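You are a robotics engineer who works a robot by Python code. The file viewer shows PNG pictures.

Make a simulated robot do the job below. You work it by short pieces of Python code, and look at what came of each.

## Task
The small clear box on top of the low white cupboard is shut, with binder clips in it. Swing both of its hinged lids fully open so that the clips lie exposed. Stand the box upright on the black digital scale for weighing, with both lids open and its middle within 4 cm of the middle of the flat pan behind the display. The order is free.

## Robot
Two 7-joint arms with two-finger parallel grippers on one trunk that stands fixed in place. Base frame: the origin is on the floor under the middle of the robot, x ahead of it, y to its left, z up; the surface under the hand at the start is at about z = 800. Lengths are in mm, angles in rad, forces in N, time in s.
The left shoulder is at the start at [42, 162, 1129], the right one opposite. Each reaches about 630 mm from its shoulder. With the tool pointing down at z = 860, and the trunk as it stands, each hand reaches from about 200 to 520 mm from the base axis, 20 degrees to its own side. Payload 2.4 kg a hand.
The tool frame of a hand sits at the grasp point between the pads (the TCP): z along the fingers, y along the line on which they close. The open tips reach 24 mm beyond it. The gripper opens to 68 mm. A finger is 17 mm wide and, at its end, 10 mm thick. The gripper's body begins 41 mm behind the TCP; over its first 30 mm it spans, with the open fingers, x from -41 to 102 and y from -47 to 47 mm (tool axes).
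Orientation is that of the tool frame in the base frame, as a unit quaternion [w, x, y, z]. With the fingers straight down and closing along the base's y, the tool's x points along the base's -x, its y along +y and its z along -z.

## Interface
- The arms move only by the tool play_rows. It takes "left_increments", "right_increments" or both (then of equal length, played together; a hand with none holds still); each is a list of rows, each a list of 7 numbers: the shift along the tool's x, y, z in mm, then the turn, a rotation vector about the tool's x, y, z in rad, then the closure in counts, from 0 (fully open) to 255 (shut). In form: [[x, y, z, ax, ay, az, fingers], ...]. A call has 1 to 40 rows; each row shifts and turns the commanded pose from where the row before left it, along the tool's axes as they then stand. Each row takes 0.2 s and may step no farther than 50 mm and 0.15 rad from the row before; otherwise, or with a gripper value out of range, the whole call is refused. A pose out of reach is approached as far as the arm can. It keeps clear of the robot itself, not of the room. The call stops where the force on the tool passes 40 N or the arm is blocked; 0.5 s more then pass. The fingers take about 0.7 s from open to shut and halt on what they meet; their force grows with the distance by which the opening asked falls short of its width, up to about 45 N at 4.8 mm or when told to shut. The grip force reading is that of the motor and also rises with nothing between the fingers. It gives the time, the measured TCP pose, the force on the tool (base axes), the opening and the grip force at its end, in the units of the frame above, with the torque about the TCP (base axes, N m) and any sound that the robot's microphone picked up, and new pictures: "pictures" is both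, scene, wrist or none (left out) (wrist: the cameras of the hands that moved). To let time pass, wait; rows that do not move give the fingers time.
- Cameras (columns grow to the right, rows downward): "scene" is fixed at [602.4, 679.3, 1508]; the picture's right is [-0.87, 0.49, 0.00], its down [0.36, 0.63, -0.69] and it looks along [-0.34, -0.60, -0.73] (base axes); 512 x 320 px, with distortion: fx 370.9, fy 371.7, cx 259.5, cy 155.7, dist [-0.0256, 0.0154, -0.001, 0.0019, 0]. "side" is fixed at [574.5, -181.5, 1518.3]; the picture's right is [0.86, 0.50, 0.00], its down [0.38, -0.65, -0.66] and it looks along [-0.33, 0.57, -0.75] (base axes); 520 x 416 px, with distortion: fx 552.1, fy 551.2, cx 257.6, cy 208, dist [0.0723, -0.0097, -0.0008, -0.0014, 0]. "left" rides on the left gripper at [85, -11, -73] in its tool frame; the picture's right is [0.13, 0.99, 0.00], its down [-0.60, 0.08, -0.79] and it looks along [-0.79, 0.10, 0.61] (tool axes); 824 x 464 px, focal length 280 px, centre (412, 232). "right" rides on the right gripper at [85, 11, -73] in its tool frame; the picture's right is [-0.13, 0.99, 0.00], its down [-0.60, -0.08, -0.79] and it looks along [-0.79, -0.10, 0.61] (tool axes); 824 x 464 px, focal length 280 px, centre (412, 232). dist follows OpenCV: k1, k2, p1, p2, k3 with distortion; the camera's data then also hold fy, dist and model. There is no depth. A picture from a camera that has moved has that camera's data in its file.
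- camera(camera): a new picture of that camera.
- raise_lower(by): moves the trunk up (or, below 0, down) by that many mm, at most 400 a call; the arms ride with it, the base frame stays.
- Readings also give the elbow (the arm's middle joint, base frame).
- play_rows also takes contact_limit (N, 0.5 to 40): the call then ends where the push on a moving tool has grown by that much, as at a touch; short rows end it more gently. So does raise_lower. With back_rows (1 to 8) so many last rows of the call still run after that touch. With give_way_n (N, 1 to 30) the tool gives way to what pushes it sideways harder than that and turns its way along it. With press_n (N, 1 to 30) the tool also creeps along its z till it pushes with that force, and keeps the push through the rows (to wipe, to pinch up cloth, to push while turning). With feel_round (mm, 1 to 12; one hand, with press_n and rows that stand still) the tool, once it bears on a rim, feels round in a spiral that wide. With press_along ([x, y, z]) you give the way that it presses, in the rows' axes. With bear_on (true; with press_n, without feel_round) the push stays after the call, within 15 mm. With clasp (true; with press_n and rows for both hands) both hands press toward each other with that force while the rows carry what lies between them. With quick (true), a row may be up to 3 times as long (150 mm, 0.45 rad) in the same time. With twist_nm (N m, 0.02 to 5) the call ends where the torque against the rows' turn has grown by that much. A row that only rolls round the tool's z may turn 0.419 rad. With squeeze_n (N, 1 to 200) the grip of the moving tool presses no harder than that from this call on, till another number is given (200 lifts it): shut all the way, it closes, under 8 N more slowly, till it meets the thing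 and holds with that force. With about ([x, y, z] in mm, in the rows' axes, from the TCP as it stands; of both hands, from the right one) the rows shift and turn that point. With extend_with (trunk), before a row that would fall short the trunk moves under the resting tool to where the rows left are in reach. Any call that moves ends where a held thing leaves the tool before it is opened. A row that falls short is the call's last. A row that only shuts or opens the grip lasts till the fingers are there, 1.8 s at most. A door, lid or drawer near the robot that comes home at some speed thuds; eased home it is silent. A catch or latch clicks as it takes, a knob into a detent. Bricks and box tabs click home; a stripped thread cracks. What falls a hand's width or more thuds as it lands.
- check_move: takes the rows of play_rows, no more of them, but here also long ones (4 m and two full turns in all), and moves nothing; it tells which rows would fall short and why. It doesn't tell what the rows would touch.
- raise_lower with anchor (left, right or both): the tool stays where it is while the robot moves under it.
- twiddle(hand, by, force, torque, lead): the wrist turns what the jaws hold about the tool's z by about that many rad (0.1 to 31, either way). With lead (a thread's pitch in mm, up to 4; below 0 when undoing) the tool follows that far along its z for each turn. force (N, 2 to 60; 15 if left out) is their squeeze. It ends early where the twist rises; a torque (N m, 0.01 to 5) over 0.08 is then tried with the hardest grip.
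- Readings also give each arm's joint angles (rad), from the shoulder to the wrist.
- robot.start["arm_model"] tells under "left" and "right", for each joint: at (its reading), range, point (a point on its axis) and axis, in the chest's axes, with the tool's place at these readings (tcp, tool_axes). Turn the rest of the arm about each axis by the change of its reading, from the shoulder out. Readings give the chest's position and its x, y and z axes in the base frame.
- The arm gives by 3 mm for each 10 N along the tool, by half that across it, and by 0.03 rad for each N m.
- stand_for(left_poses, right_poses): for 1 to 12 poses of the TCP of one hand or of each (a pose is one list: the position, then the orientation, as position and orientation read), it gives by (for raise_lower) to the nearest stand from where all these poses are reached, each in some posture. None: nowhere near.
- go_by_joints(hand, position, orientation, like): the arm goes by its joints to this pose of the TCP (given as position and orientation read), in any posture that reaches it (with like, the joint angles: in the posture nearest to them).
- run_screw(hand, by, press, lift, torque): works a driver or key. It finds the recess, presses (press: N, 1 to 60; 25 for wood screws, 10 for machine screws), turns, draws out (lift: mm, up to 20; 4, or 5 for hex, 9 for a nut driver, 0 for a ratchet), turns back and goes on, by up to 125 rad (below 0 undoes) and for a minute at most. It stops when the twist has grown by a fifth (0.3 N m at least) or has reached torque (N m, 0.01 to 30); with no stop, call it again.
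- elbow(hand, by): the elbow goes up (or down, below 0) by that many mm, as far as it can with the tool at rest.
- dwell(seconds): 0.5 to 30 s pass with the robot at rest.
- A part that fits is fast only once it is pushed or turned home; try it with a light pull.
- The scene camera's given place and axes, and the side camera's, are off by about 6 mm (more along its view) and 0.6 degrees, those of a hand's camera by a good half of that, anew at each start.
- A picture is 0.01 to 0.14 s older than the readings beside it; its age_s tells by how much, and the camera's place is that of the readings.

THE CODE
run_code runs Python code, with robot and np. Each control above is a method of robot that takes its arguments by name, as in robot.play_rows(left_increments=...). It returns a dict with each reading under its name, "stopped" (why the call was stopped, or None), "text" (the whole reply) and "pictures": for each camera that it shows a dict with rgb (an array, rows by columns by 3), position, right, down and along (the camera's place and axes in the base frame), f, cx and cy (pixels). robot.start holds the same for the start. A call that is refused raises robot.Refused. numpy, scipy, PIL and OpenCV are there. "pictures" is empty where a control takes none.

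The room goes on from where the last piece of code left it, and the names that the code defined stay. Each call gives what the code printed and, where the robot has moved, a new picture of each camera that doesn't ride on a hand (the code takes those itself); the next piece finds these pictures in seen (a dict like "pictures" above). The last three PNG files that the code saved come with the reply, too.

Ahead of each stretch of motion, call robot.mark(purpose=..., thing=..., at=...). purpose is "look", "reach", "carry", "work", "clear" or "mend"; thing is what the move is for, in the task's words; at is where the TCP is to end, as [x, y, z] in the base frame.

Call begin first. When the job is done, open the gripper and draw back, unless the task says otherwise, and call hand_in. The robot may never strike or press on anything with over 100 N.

Request:
begin()

```text
The code runs in /workdir/runs/start0.
time: 0.0
left_position: [316.1, 325.2, 1109.5]
left_orientation: [0.0, 0.0, 1.0, 0.0]
left_ft_force: [0.1, 0.5, 0.1]
left_ft_torque: [-0.02, -0.02, -0.01]
left_opening: 67.9
left_grasp_force: 0.1
left_joint angles: [-0.169, 2.053, 0.473, 1.682, 2.054, -1.679, 0.316]
left_elbow: [96.7, 369.2, 1244.5]
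right_position: [326.2, 36.1, 1083.9]
right_orientation: [0.0, 0.001, 1.0, -0.001]
right_ft_force: [0.3, 0.0, -0.5]
right_ft_torque: [-0.03, -0.02, -0.01]
right_opening: 67.9
right_grasp_force: 0.0
right_joint angles: [1.751, 0.119, -1.171, 1.581, -1.473, 1.977, -1.639]
right_elbow: [280.5, -162.3, 1160.4]
trunk travel left (down, up): [-344.0, 506.0]
chest position: [28.0, 1.4, 1131.0]
chest axes: [[0.9956, -0.0004, -0.0941], [0.0002, 1.0, -0.0022], [0.0941, 0.0021, 0.9956]]
at 0 s; pictures: scene, side
```

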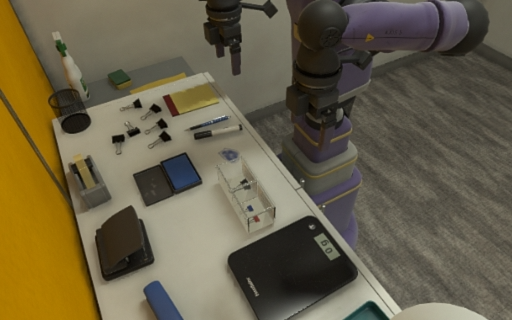

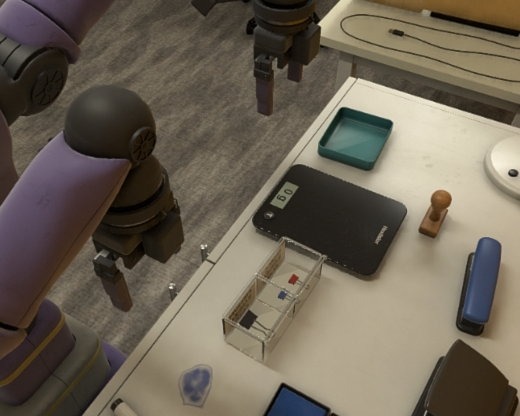

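```python
from PIL import Image
import cv2, json
print(robot.start.keys())
print(robot.start['arm_model'])
P={}
for c in ['scene','side','left','right']:
    r=robot.camera(camera=c)
    p=r['pictures'][c]; P[c]=p
    print(c,{k:v for k,v in p.items() if k!='rgb'})
    Image.fromarray(p['rgb']).save(f'{c}0.png')
def crop(p,box,s,name):
    im=Image.fromarray(p['rgb']).crop(box); im=im.resize((int(im.width*s),int(im.height*s)),Image.BICUBIC); im.save(name)
crop(P['side'],(200,215,350,385),6,'c_side.png')
```

```text
dict_keys(['stopped', 'text', 'time', 'left_position', 'left_orientation', 'left_ft_force', 'left_ft_torque', 'left_opening', 'left_grasp_force', 'left_joint angles', 'left_elbow', 'right_position', 'right_orientation', 'right_ft_force', 'right_ft_torque', 'right_opening', 'right_grasp_force', 'right_joint angles', 'right_elbow', 'trunk travel left (down, up)', 'chest position', 'chest axes', 'pictures', 'arm_model'])
{'left': {'at': [-0.16877, 2.05338, 0.47351, 1.68162, 2.05355, -1.6797, 0.31608], 'range': [[-1.15192, 2.96706], [-0.40143, 2.56563], [-2.56563, 2.56563], [0.03491, 2.51327], [-2.86234, 2.86234], [-2.00713, 2.00713], [-3.00197, 3.00197]], 'point': [[14.8, 98.6, 0.2], [14.8, 159.8, 0.3], [20.2, 223.3, 33.3], [57.6, 365.9, 116.9], [128.0, 366.5, 143.8], [267.6, 320.2, 173.8], [273.1, 320.4, 119.1]], 'axis': [[0.0002, -1.0, -0.0022], [0.9866, 0.0006, -0.1634], [-0.0757, -0.8848, -0.4597], [0.3209, 0.4149, -0.8514], [-0.9299, 0.3085, -0.2001], [-0.3081, -0.9508, -0.0342], [-0.0985, -0.0039, 0.9951]], 'slides': [False, False, False, False, False, False, False], 'tcp': [284.0, 320.8, 8.6], 'tool_axes': [[-0.9951, -0.001, -0.0985], [-0.0014, 1.0, 0.0037], [0.0985, 0.0039, -0.9951]]}, 'right': {'at': [1.75039, 0.11798, -1.17094, 1.58197, -1.47271, 1.97711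, -1.63956], 'range': [[-1.15192, 2.96706], [-0.40143, 2.56563], [-2.56563, 2.56563], [0.03491, 2.51327], [-2.86234, 2.86234], [-2.00713, 2.00713], [-3.00197, 3.00197]], 'point': [[14.8, -103.6, -0.2], [14.8, -164.7, -0.4], [84.9, -173.2, 12.7], [249.3, -168.9, 53.7], [276.6, -107.1, 87.0], [280.2, 30.3, 147.4], [285.6, 30.5, 92.7]], 'axis': [[0.0002, -1.0, -0.0022], [0.1831, 0.0022, -0.9831], [0.9763, -0.1178, 0.1816], [-0.2136, -0.3886, 0.8963], [0.0242, 0.9151, 0.4025], [-0.9928, 0.0691, -0.0974], [0.0979, 0.0032, -0.9952]], 'slides': [False, False, False, False, False, False, False], 'tcp': [296.5, 30.8, -17.8], 'tool_axes': [[-0.9952, 0.0003, -0.0979], [0.0, 1.0, 0.0032], [0.0979, 0.0032, -0.9952]]}}
scene {'position': array([ 602.4,  679.3, 1508. ]), 'right': array([-0.87  ,  0.4931,  0.    ]), 'down': array([ 0.3591,  0.6335, -0.6853]), 'along': array([-0.3379, -0.5962, -0.7283]), 'f': 370.9, 'cx': 259.5, 'cy': 155.7, 'fy': 371.7, 'dist': array([-0.0256,  0.0154, -0.001 ,  0.0019,  0.    ]), 'model': 'radial', 'age_s': 0.067}
side {'position': array([ 574.5, -181.5, 1518.3]), 'right': array([0.8649, 0.502 , 0.    ]), 'down': array([ 0.378 , -0.6512, -0.658 ]), 'along': array([-0.3303,  0.5691, -0.753 ]), 'f': 552.1, 'cx': 257.6, 'cy': 208.0, 'fy': 551.2, 'dist': array([ 0.0723, -0.0097, -0.0008, -0.0014,  0.    ]), 'model': 'radial', 'age_s': 0.077}
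left {'position': array([ 231.3,  313.6, 1181.9]), 'right': array([-0.1311,  0.9914, -0.0016]), 'down': array([0.6037, 0.0811, 0.793 ]), 'along': array([ 0.7863,  0.103 , -0.6091]), 'f': 280.4, 'cx': 412.0, 'cy': 232.0, 'age_s': 0.088}
right {'position': array([ 239.6,   46.6, 1154.5]), 'right': array([1.289e-01, 9.917e-01, 1.000e-04]), 'down': array([ 0.6046, -0.0786,  0.7927]), 'along': array([ 0.7861, -0.1022, -0.6096]), 'f': 280.4, 'cx': 412.0, 'cy': 232.0, 'age_s': 0.076}
at 0 s; pictures: left0.png, right0.png, c_side.png
```

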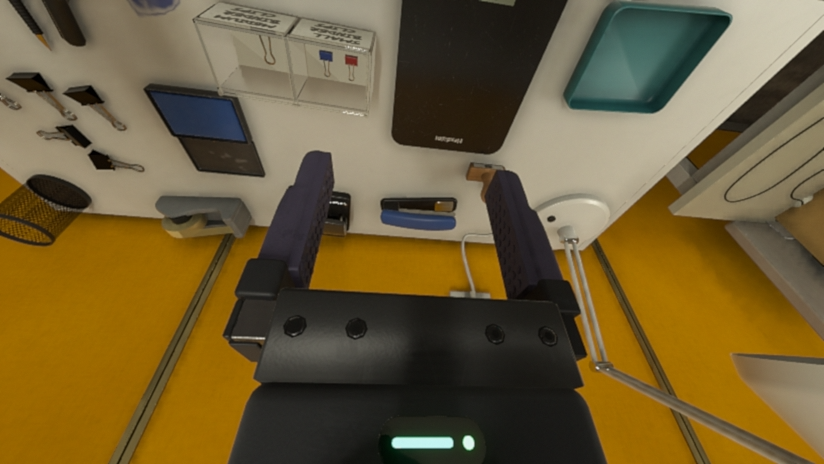

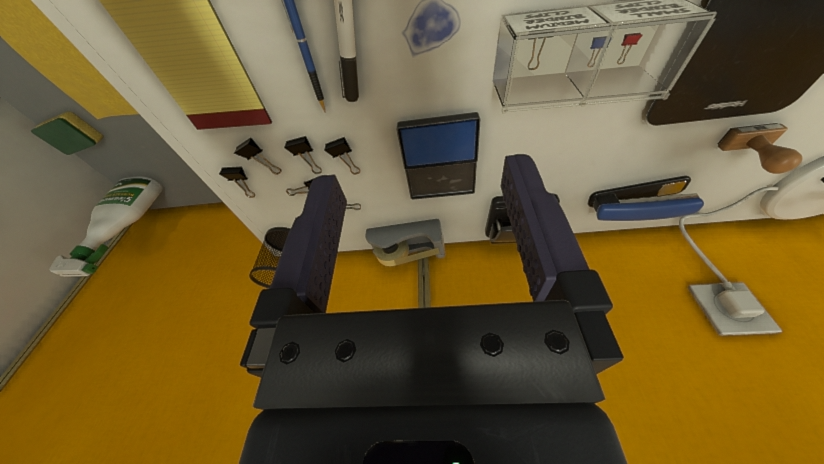

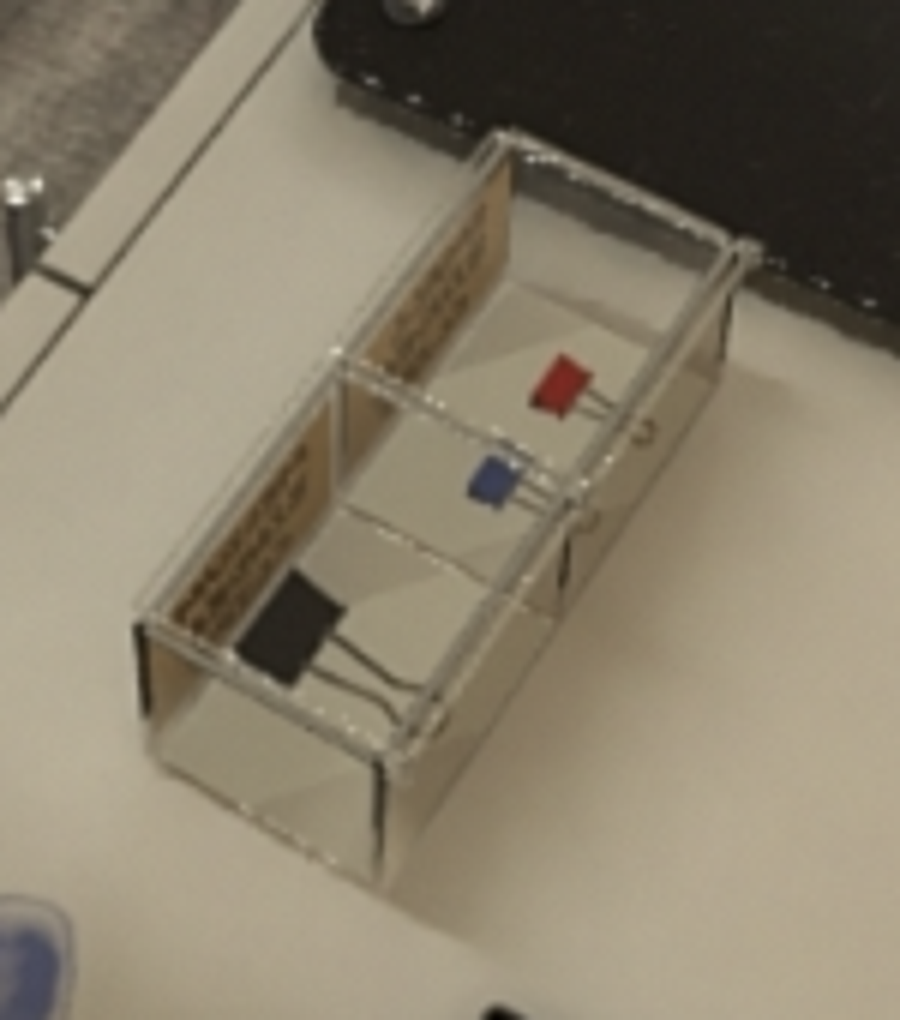

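```python
def avgpic(c,n=8):
    acc=None
    for i in range(n):
        p=robot.camera(camera=c)['pictures'][c]
        a=p['rgb'].astype(float); acc=a if acc is None else acc+a
    p=dict(p); p['rgb']=(acc/n+0.5).astype(np.uint8); return p
for c in P: P[c]=avgpic(c)
crop(P['scene'],(205,140,295,240),10,'c_scene.png')
crop(P['left'],(180,0,400,130),6,'c_left.png')
crop(P['right'],(480,0,730,130),6,'c_right.png')
```

```text
at 0 s; pictures: c_scene.png, c_left.png, c_right.png
```

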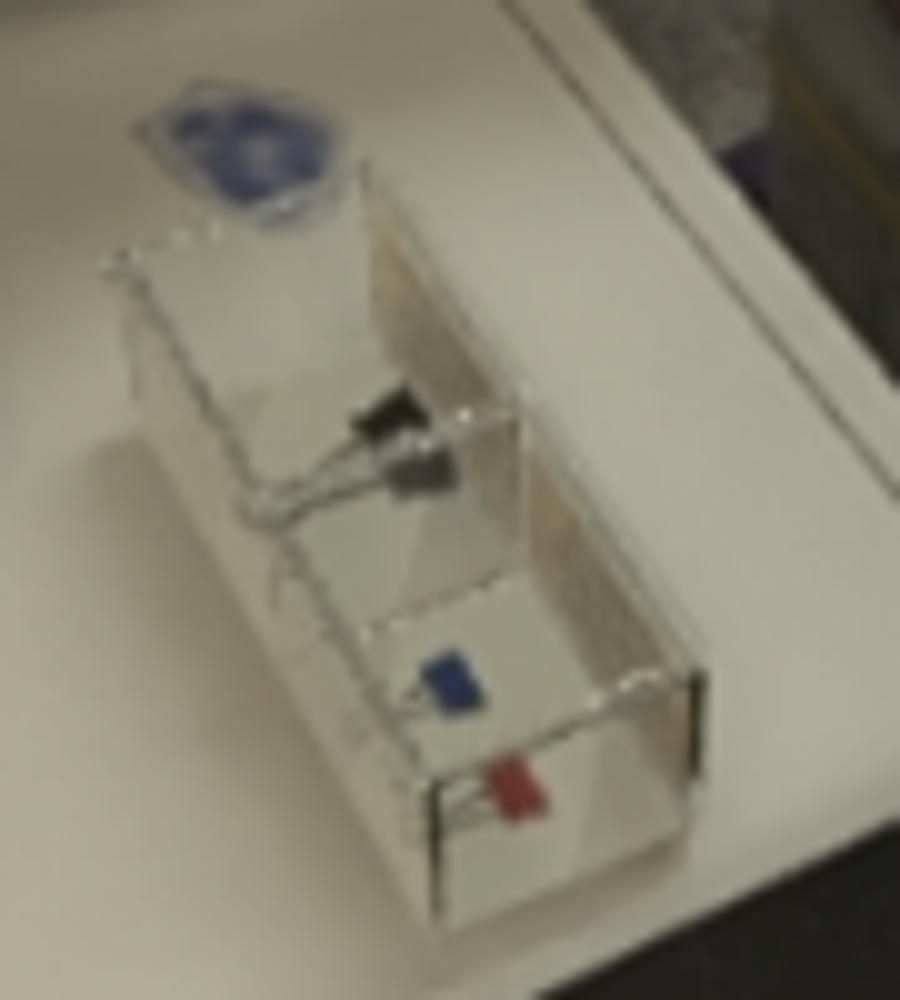

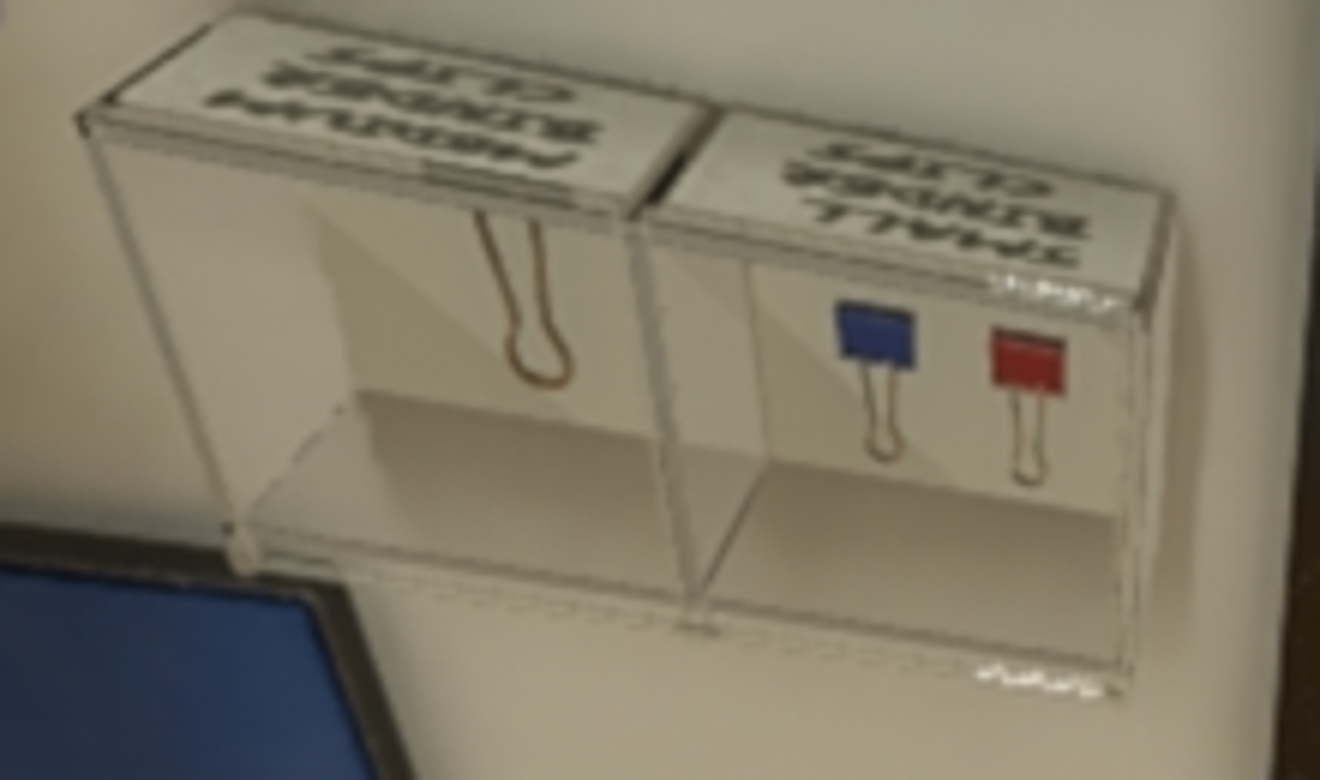

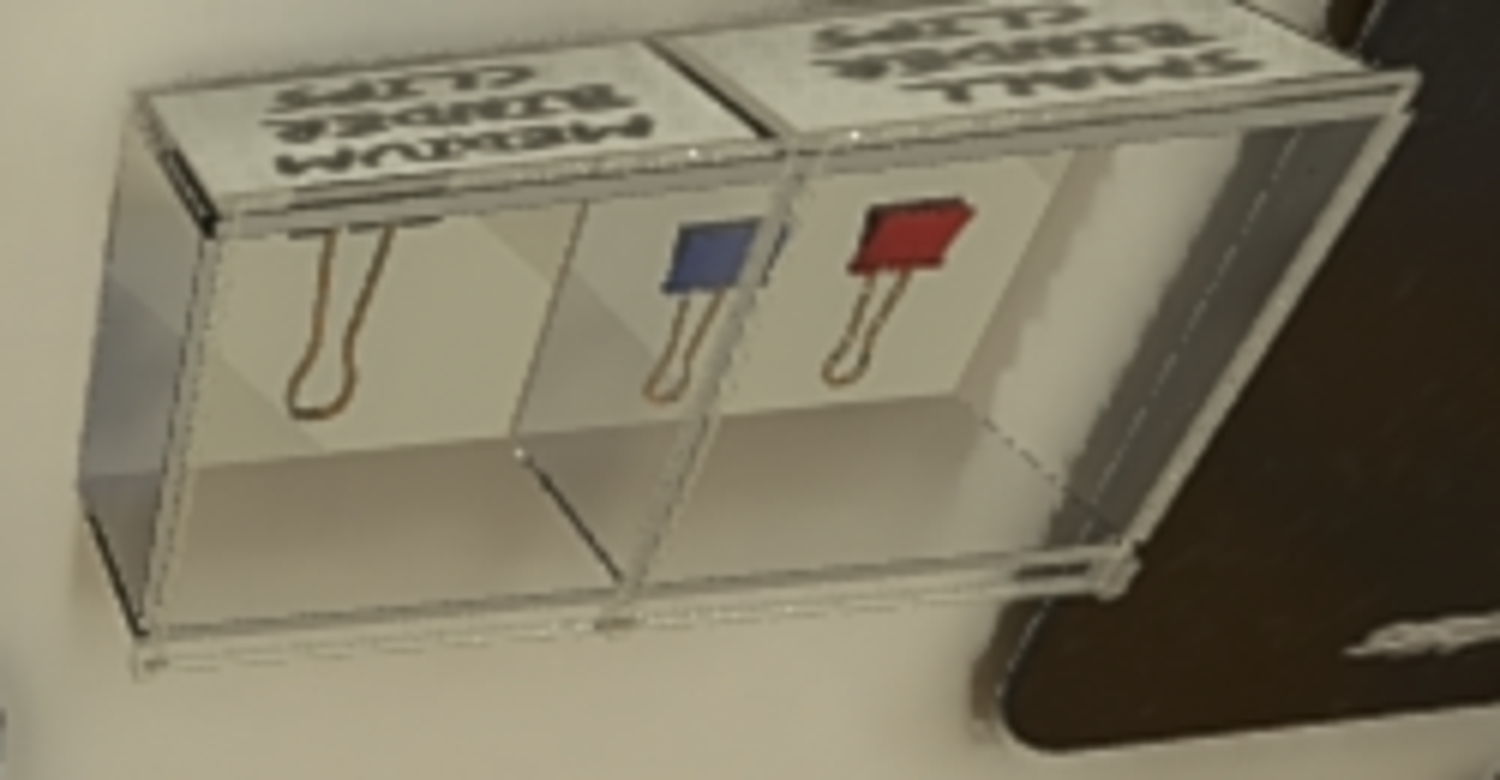

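```python
from scipy.spatial.transform import Rotation as R
from scipy.optimize import least_squares
def Kd(p):
    return np.array([[p['f'],0,p['cx']],[0,p.get('fy',p['f']),p['cy']],[0,0,1.]]), np.array(p.get('dist',np.zeros(5)),float)
def ray(p,u,v):
    K,d=Kd(p)
    x,y=cv2.undistortPoints(np.array([[[u,v]]],float),K,d)[0,0]
    r=x*np.array(p['right'])+y*np.array(p['down'])+np.array(p['along']); return r/np.linalg.norm(r)
def proj(p,X):
    K,d=Kd(p); X=np.atleast_2d(np.array(X,float))-p['position']
    C=np.stack([X@p['right'],X@p['down'],X@p['along']],1)
    uv,_=cv2.projectPoints(C,np.zeros(3),np.zeros(3),K,d); return uv[:,0]
def onz(p,u,v,z):
    r=ray(p,u,v); return p['position']+r*(z-p['position'][2])/r[2]
def tri(obs):
    A=np.zeros((3,3));b=np.zeros(3)
    for p,u,v in obs:
        r=ray(p,u,v);M=np.eye(3)-np.outer(r,r);A+=M;b+=M@p['position']
    X=np.linalg.solve(A,b)
    return X,[np.round(proj(p,X)[0]-[u,v],1) for p,u,v in obs]
np.set_printoptions(precision=1,suppress=True)
cs=lambda u,v:(P['side'],200+u/6-.5,215+v/6-.5)
cc=lambda u,v:(P['scene'],205+u/10-.5,140+v/10-.5)
cl=lambda u,v:(P['left'],180+u/6-.5,v/6-.5)
cr=lambda u,v:(P['right'],480+u/6-.5,v/6-.5)
pts={'top front -y':[cs(140,615),cc(362,160),cl(85,120),cr(210,228)],
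'top front +y':[cs(503,135),cc(700,668),cl(1143,305),cr(1415,85)],
'top back -y':[cs(385,757),cc(120,265),cl(232,527),cr(142,632)],
'top back +y':[cs(738,255),cc(435,785),cl(1130,668),cr(1135,548)],
'bot front -y':[cs(150,760),cl(240,8),cr(138,95)],
'bot front +y':[cs(512,278),cc(685,825),cl(1172,190)],
'bot back -y':[cs(380,890),cl(350,395),cr(82,490)],
'bot back +y':[cs(720,378),cc(437,930),cr(965,400)],
'red':[cs(560,385),cc(513,788),cl(1028,362),cr(912,236)],
'blue':[cs(493,481),cc(452,683),cl(876,335),cr(725,255)]}
for k,o in pts.items():
    print(k,*tri(o)); 
    w=[x for x in o if x[0] is P['left'] or x[0] is P['right']]
    if len(w)==2: print('    wrist',*tri(w))
crop(P['side'],(240,150,420,290),6,'c_side.png')
crop(P['scene'],(215,205,370,320),7,'c_scene.png')
```

```text
top front -y [343.3 124.4 862.7] [array([ 0.2, -1.4]), array([-1.3, -0.8]), array([ 3.2, -1.7]), array([-1.6, -0.4])]
    wrist [342.4 124.3 868.5] [array([-0.2, -0.8]), array([-0.1,  0.8])]
top front +y [348.  289.  860.4] [array([ 0.8, -2.1]), array([-1.4, -1.1]), array([ 3.5, -1.8]), array([-5.8,  0. ])]
    wrist [345.9 286.4 869.7] [array([ 0. , -0.8]), array([-0.3,  1. ])]
top back -y [407.1 122.4 860.7] [array([-0.1, -1.5]), array([-1.6, -1.5]), array([ 4.6, -1.7]), array([-1.6, -0.1])]
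    wrist [403.9 122.1 869.2] [array([-0.2, -1.1]), array([-0. ,  1.1])]
top back +y [413.3 287.2 860.2] [array([ 0. , -3.7]), array([-2.4, -0.7]), array([ 2.8, -1.7]), array([-5.6, -0.5])]
    wrist [409.2 284.8 870.6] [array([ 0. , -0.6]), array([-0.2,  0.7])]
bot front -y [344.5 122.2 802.9] [array([ 0.3, -2.4]), array([ 1.9, -0.3]), array([-4.7,  2.1])]
    wrist [341.5 124.7 812. ] [array([-0.2, -1. ]), array([-0.1,  1. ])]
bot front +y [350.6 288.1 797.6] [array([-0.9, -0.6]), array([-1.9, -0.3]), array([ 2.4, -1.5])]
bot back -y [408.6 119.5 804.9] [array([ 0.2, -2. ]), array([ 1.4, -0.2]), array([-3.2,  1.1])]
    wrist [404.8 121.7 812.3] [array([-0.1, -0.6]), array([-0. ,  0.6])]
bot back +y [412.7 289.  801.4] [array([-0.1, -2.7]), array([-1.2,  0.4]), array([-2.8, -1. ])]
red [380.9 262.5 805.8] [array([ 0.7, -1.8]), array([-2. , -1.4]), array([ 4., -2.]), array([-3.5, -0.2])]
    wrist [378.  259.4 817.2] [array([ 0., -1.]), array([-0.3,  1.2])]
blue [379.6 230.7 804.9] [array([ 1.3, -2.7]), array([-2., -1.]), array([ 2.6, -2.8]), array([-3.5, -0.7])]
    wrist [377.9 229.6 814.9] [array([-0. , -1.1]), array([-0.2,  1.3])]
at 0 s; pictures: c_side.png, c_scene.png
```

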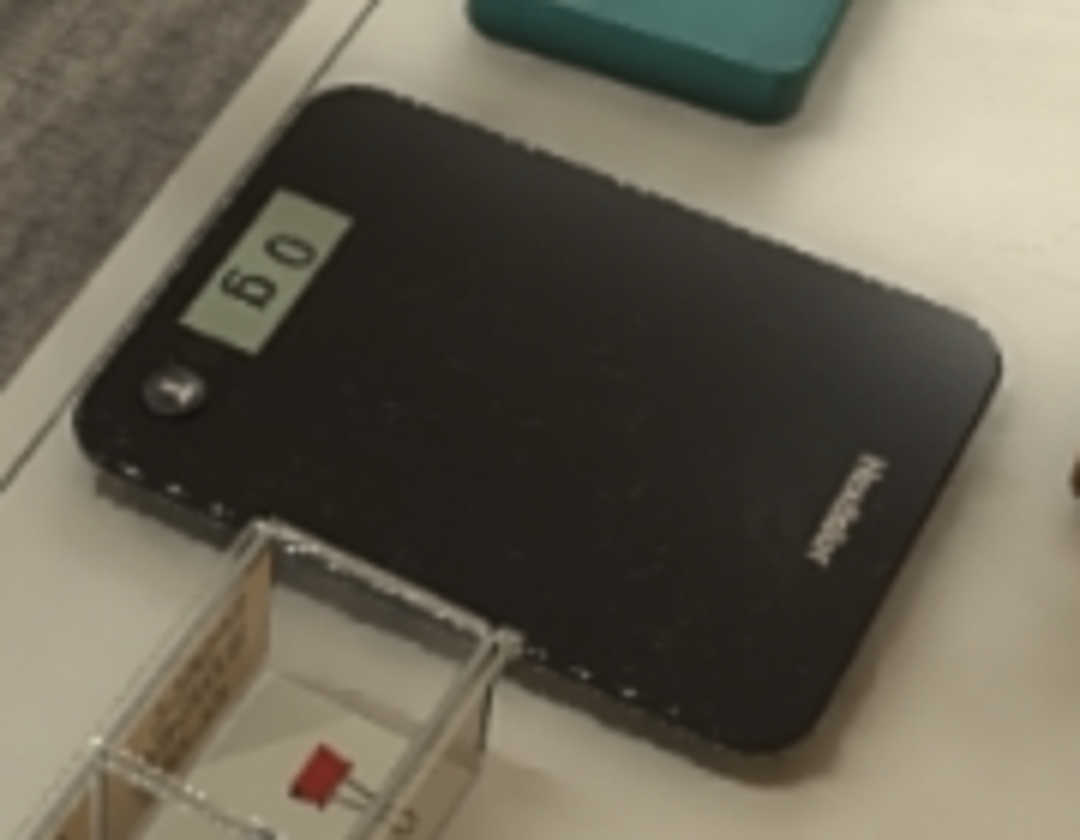

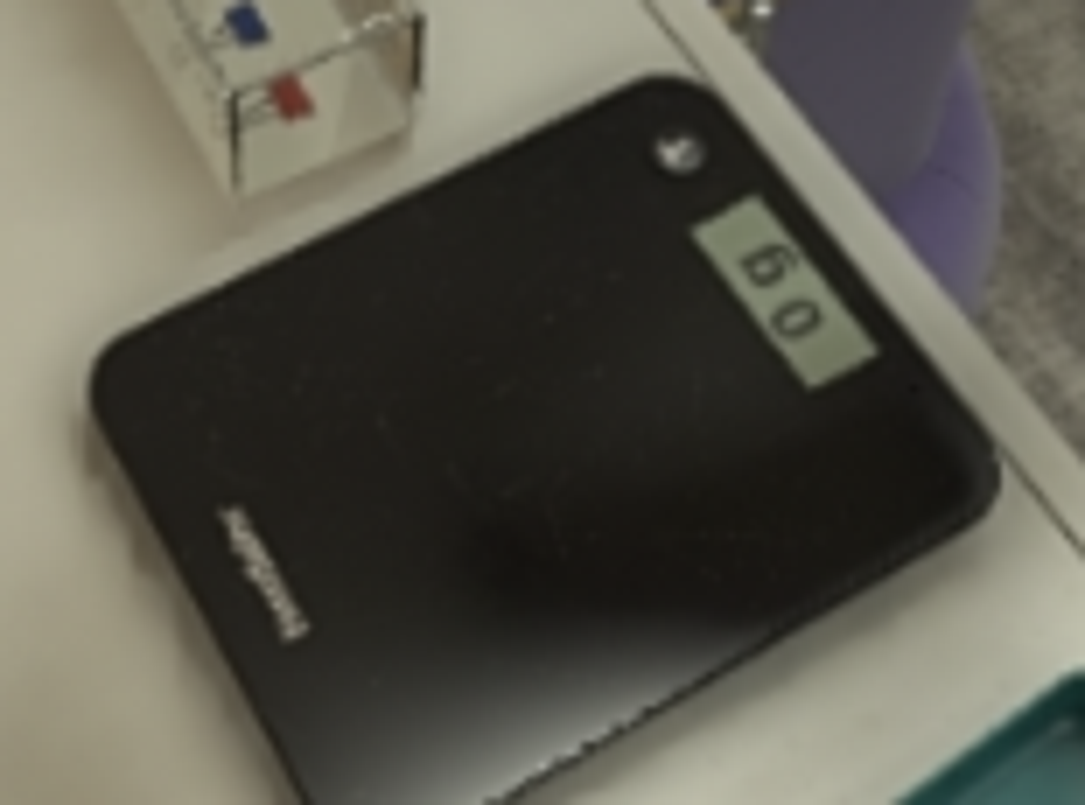

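```python
from PIL import ImageDraw
def pose(r,h='left'):
    q=r[h+'_orientation']; return np.array(r[h+'_position'],float),R.from_quat([q[1],q[2],q[3],q[0]])
S=robot.start
print(S['left_position'],S['left_orientation'],S['right_position'],S['right_orientation'])
def overlay(p,box,s,name,segs=(),pts=(),gain=1.0):
    a=np.clip(((p['rgb']/255.)**(1/gain))*255,0,255).astype(np.uint8)
    im=Image.fromarray(a).crop(box); im=im.resize((int(im.width*s),int(im.height*s)),Image.BICUBIC); d=ImageDraw.Draw(im)
    f=lambda X:tuple((proj(p,X)[0]+.5-np.array(box[:2]))*s)
    for sg in segs: d.line([f(sg[0]),f(sg[1])],fill=sg[2] if len(sg)>2 else (255,0,0),width=1)
    for X in pts:
        u,v=f(X); d.ellipse([u-3,v-3,u+3,v+3],outline=(0,255,0))
    im.save(name)
def fsegs(t,Rm,op):
    out=[]
    for sg in (-1,1):
        c=[[8.5,sg*op/2,24],[8.5,sg*(op/2+10),24],[-8.5,sg*(op/2+10),24],[-8.5,sg*op/2,24]]
        c=np.array(c)
        for i in range(4):
            out.append((t+Rm.apply(c[i]),t+Rm.apply(c[(i+1)%4])))
            out.append((t+Rm.apply(c[i]),t+Rm.apply(c[i]-[0,0,24])))
    return out
tl,Rl=pose(S); tr,Rr=pose(S,'right')
overlay(P['left'],(230,130,590,320),4,'a.png',fsegs(tl,Rl,67.9),gain=1.8)
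overlay(P['side'],(235,20,335,130),9,'b.png',fsegs(tl,Rl,67.9),gain=1.5)
overlay(P['scene'],(190,0,360,170),6,'c.png',fsegs(tl,Rl,67.9)+fsegs(tr,Rr,67.9),gain=1.5)
```

```text
[316.1, 325.2, 1109.5] [0.0, 0.0, 1.0, 0.0] [326.2, 36.1, 1083.9] [0.0, 0.001, 1.0, -0.001]
at 0 s; pictures: a.png, b.png, c.png
```

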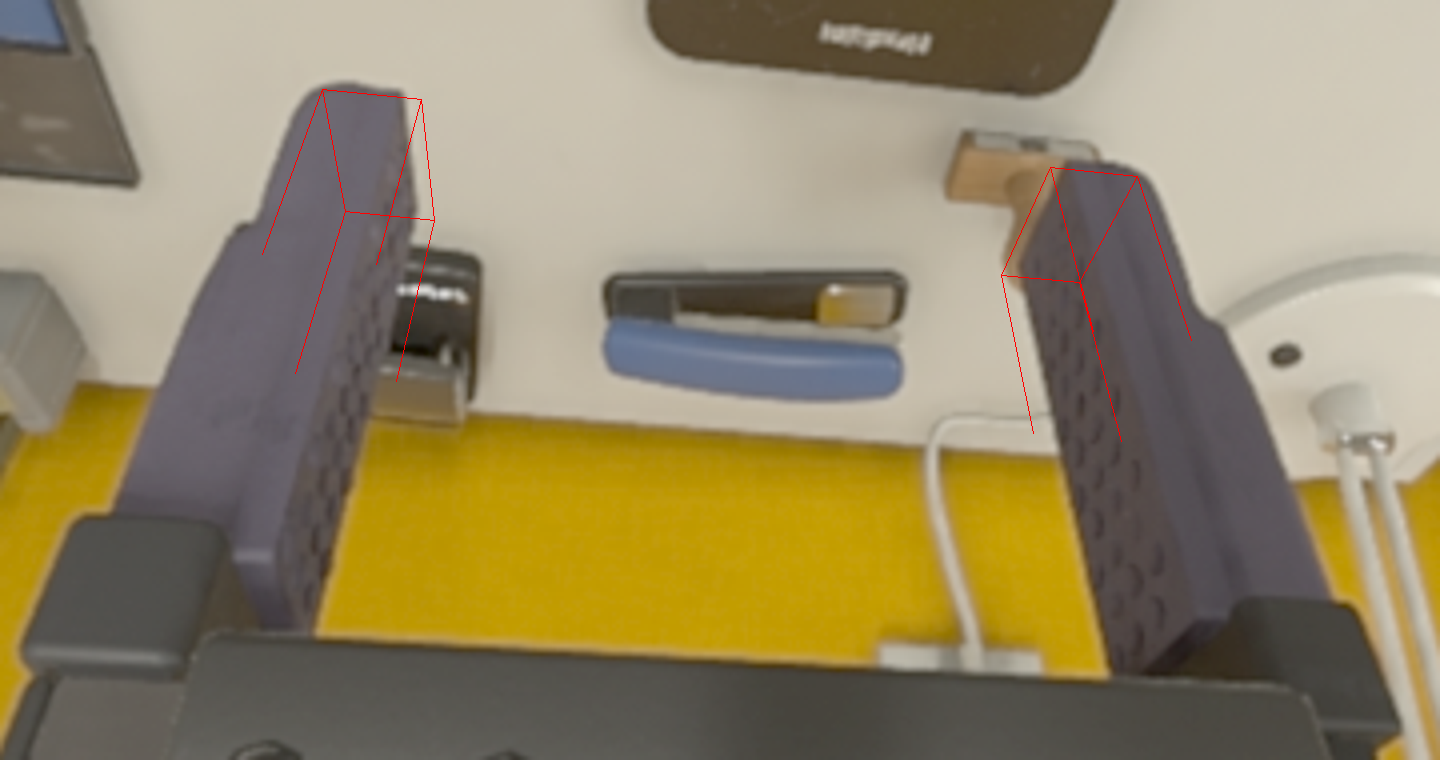

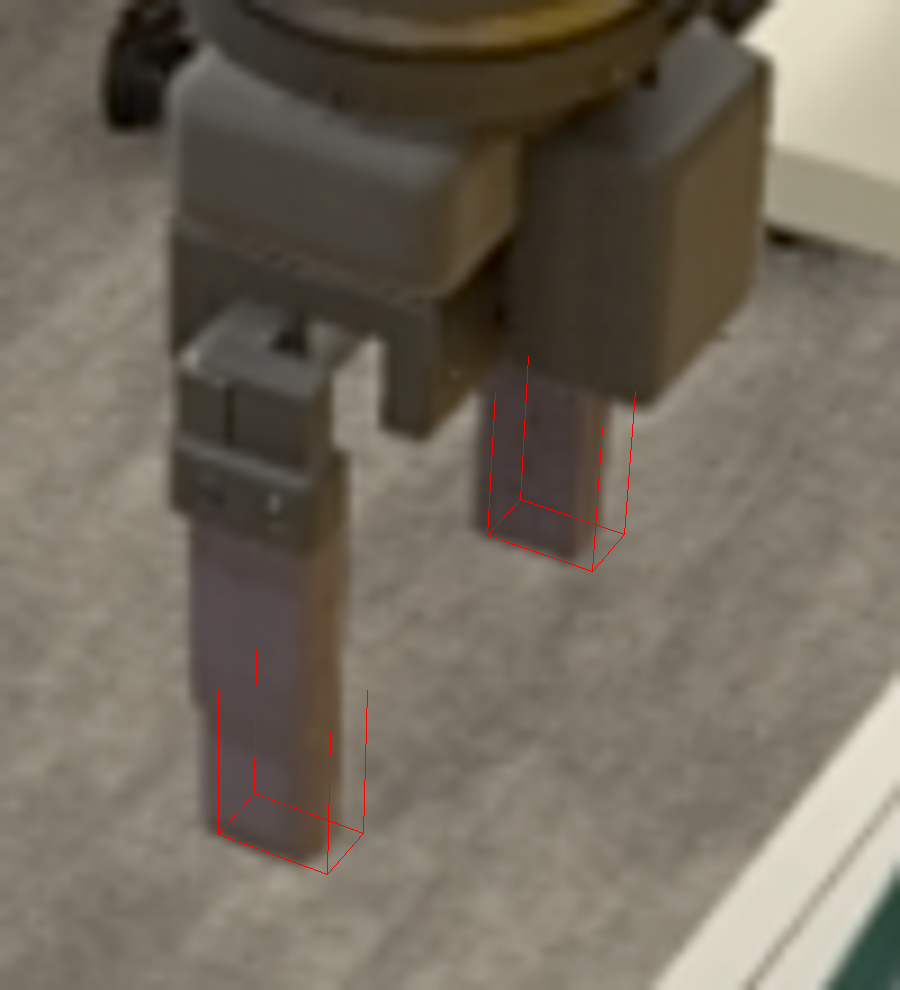

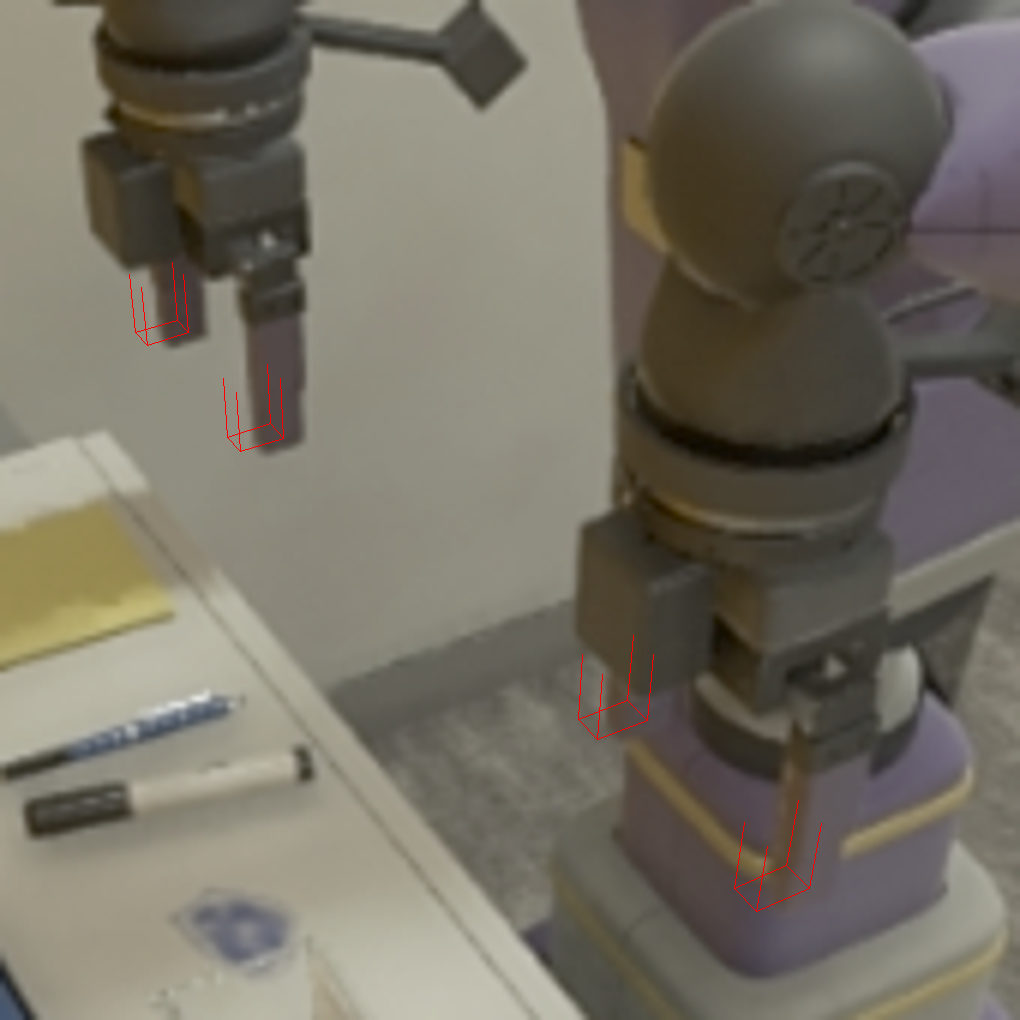

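```python
from scipy.spatial.transform import Slerp
R0=R.from_quat([0,1,0,0])
def ori(tilt,yaw=0): return R.from_euler('z',yaw,degrees=True)*R.from_euler('y',-tilt,degrees=True)*R0
def q4(Rm): q=Rm.as_quat(); return [float(q[3]),float(q[0]),float(q[1]),float(q[2])]
print(ori(50).as_matrix().round(2).tolist())
CMD={'left':pose(S),'right':pose(S,'right')}
def rows_from(start,poses,grip):
    t,Rm=start; rows=[]
    for i,(t2,R2) in enumerate(poses):
        g=grip[i] if hasattr(grip,'__len__') else grip
        rows.append([*map(float,Rm.inv().apply(np.array(t2)-t)),*map(float,(Rm.inv()*R2).as_rotvec()),int(g)])
        t,Rm=np.array(t2,float),R2
    return rows
def line(a,b,n,ease=True):
    s=np.arange(1,n+1)/n
    if ease: s=0.5*s+0.5*(3*s**2-2*s**3)
    sl=Slerp([0,1],R.concatenate([a[1],b[1]]))
    return [(np.array(a[0])*(1-k)+np.array(b[0])*k,sl(min(k,1))) for k in s]
A1=(np.array([310,250,985.]),ori(20,-0.6)); A2=(np.array([305,212,895.]),ori(40,-1.3)); A3=(np.array([312,206,859.]),ori(50,-1.5))
ps=line(CMD['left'],A1,6)+line(A1,A2,5)+line(A2,A3,4)+line(A3,(np.array([350,206,925.]),ori(40,-1.5)),4)
ps+=line(ps[-1],(np.array([420,205,930.]),ori(20,-1.5)),4)
ps+=line(ps[-1],(np.array([370,205,850.]),ori(15,-1.5)),4)
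ps+=line(ps[-1],(np.array([400,395,890.]),ori(15,3)),8)
print(robot.check_move(left_increments=rows_from(CMD['left'],ps,0))['text'])
for u,v in [(214,262),(150,345),(320,125)]: print(onz(P['side'],u,v,802))
```

```text
[[-0.64, 0.0, 0.77], [0.0, 1.0, 0.0], [-0.77, 0.0, -0.64]]
every row is in reach
[257.7 226.7 802. ]
[258.2  62.1 802. ]
[257.5 610.7 802. ]
at 0 s; pictures: scene, side
```

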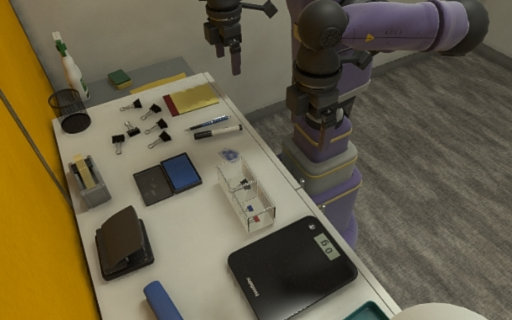

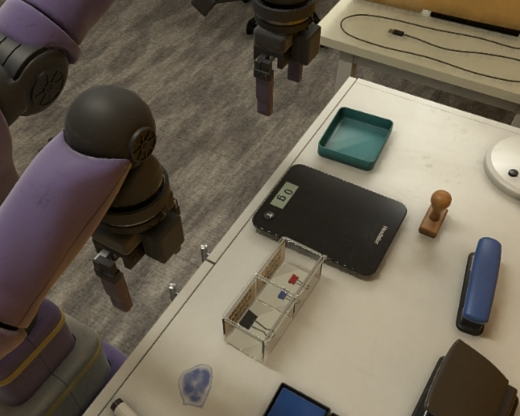

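```python
LOG=[]
def play(poses,grip,h='left',**kw):
    rows=rows_from(CMD[h],poses,grip)
    r=robot.play_rows(**{h+'_increments':rows},**kw)
    CMD[h]=(np.array(poses[-1][0],float),poses[-1][1])
    t,Rm=pose(r,h)
    if r['stopped']: CMD[h]=(t,Rm)
    print('stopped',r['stopped'],'t',r['time'],'pos',t,'err',t-poses[-1][0],'rot err',np.degrees((Rm*poses[-1][1].inv()).as_rotvec()),'F',r[h+'_ft_force'],'T',r[h+'_ft_torque'],'open',r[h+'_opening'],r[h+'_grasp_force'])
    for l in r['text'].split('\n'):
        if 'sound' in l or 'hear' in l: print(l)
    LOG.append(r); return r
robot.mark(purpose='reach',thing='front lips of the clear box lids',at=[320,206,862])
A1=(np.array([318,236,965.]),ori(18,-0.8))
r=play(line(CMD['left'],A1,7),0)
print(r['text'])
L1=avgpic('left',4); L1['tcp']=pose(r); P['left']['tcp']=pose(S); P['right']['tcp']=pose(S,'right')
crop(L1,(0,0,824,464),2,'a.png')
```

```text
stopped None t 2.5 pos [315.8 233.1 964. ] err [-2.2 -2.9 -1. ] rot err [-0.   0.2  0.2] F [0.1, 0.0, -0.7] T [-0.01, 0.0, 0.05] open 67.9 0.0
time: 2.5
left_position: [315.8, 233.1, 964.0]
left_orientation: [0.155, 0.005, 0.988, -0.001]
left_ft_force: [0.1, 0.0, -0.7]
left_ft_torque: [-0.01, 0.0, 0.05]
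left_opening: 67.9
left_grasp_force: 0.0
left_joint angles: [-0.431, 1.969, 0.344, 2.335, 1.391, -1.007, 1.038]
left_elbow: [111.8, 378.0, 1202.8]
right_position: [326.2, 35.7, 1083.8]
right_orientation: [-0.001, 0.001, 1.0, -0.001]
right_ft_force: [0.0, -0.5, 0.1]
right_ft_torque: [-0.05, 0.04, -0.01]
right_opening: 67.9
right_grasp_force: 0.1
right_joint angles: [1.751, 0.117, -1.171, 1.58, -1.473, 1.977, -1.641]
right_elbow: [280.5, -162.3, 1160.4]
left joints allow a turn about the tool's z of: [4.014, -1.92]
trunk travel left (down, up): [-344.0, 506.0]
chest position: [27.9, 1.0, 1131.0]
chest axes: [[0.9956, -0.0002, -0.094], [0.0, 1.0, -0.0019], [0.094, 0.0019, 0.9956]]
at 2 s; pictures: scene, side, a.png
```

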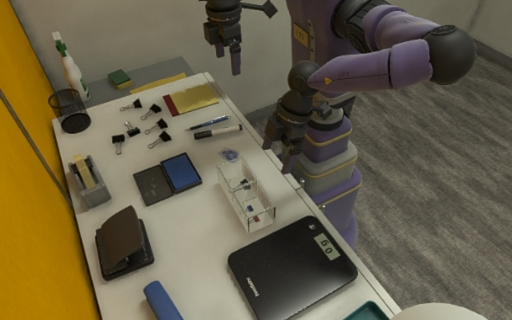

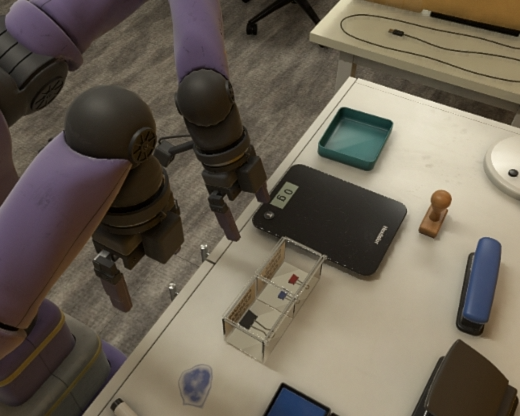

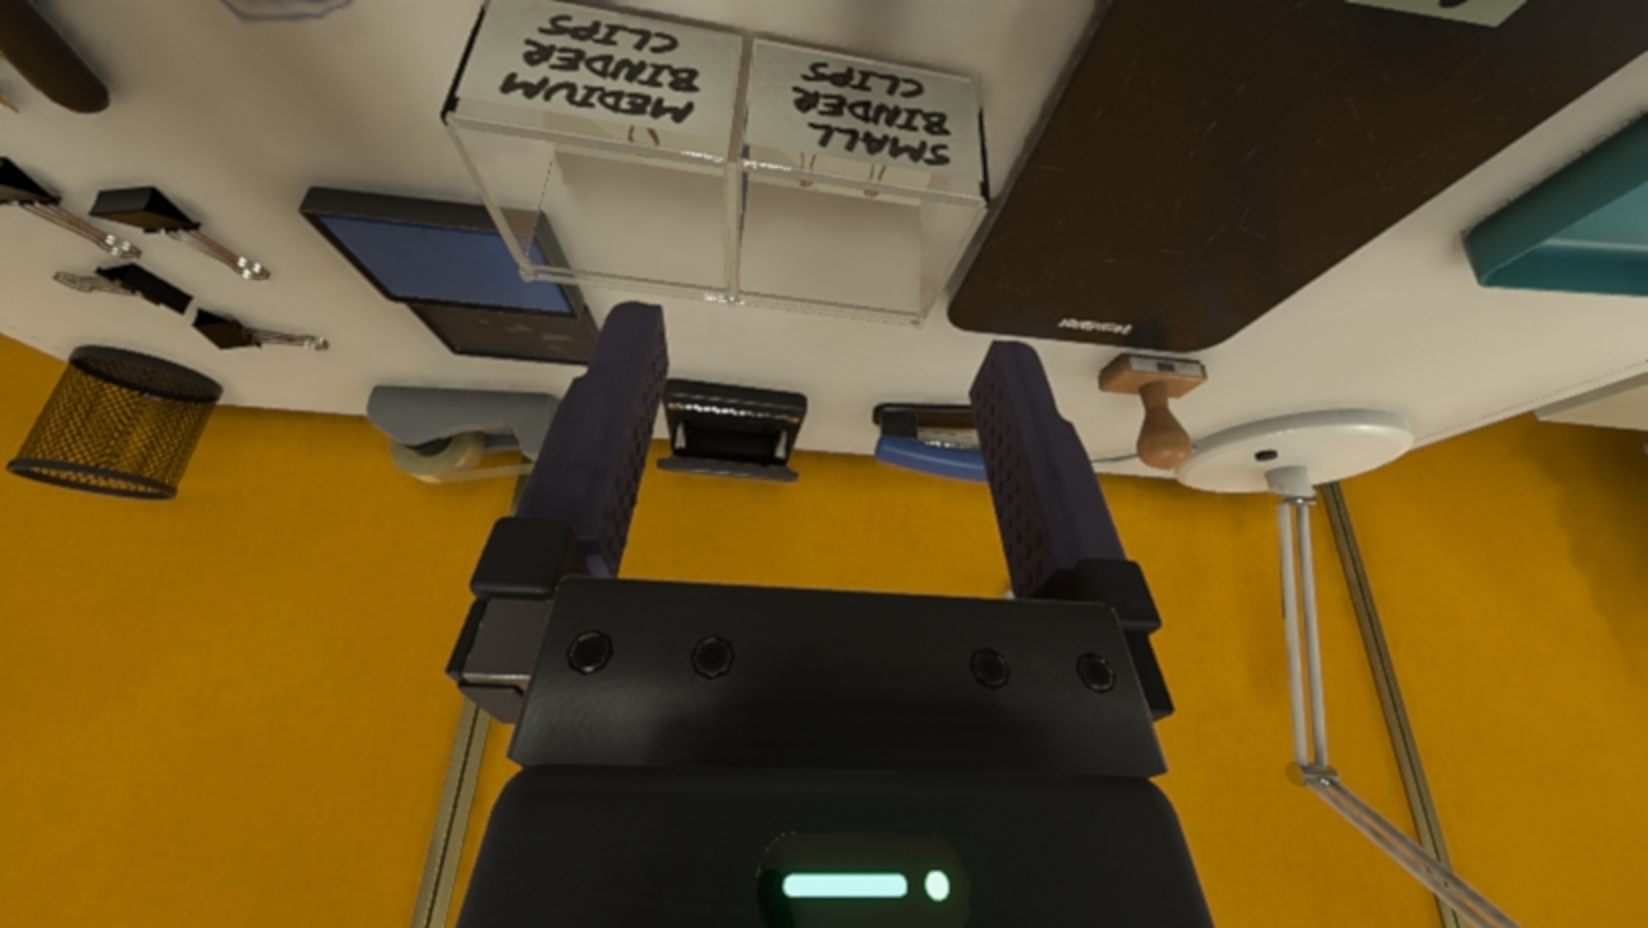

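```python
L1=avgpic('left',16); L1['tcp']=pose(r)
SD1=avgpic('side',8); SC1=avgpic('scene',8)
t,Rm=L1['tcp']; print(Rm.inv().apply(L1['position']-t), (Rm.inv().apply(L1['along'])*1000))
t,Rm=P['left']['tcp']; print(Rm.inv().apply(P['left']['position']-t), (Rm.inv().apply(P['left']['along'])*1000))
crop(L1,(210,0,390,160),7,'a.png'); crop(L1,(350,10,510,175),7,'b.png')
crop(SD1,(210,225,340,370),8,'c.png')
```

```text
[ 84.2 -10.8 -72.4] [-785.3  104.1  610.3]
[ 84.8 -11.6 -72.4] [-786.3  103.   609.1]
at 2 s; pictures: a.png, b.png, c.png
```

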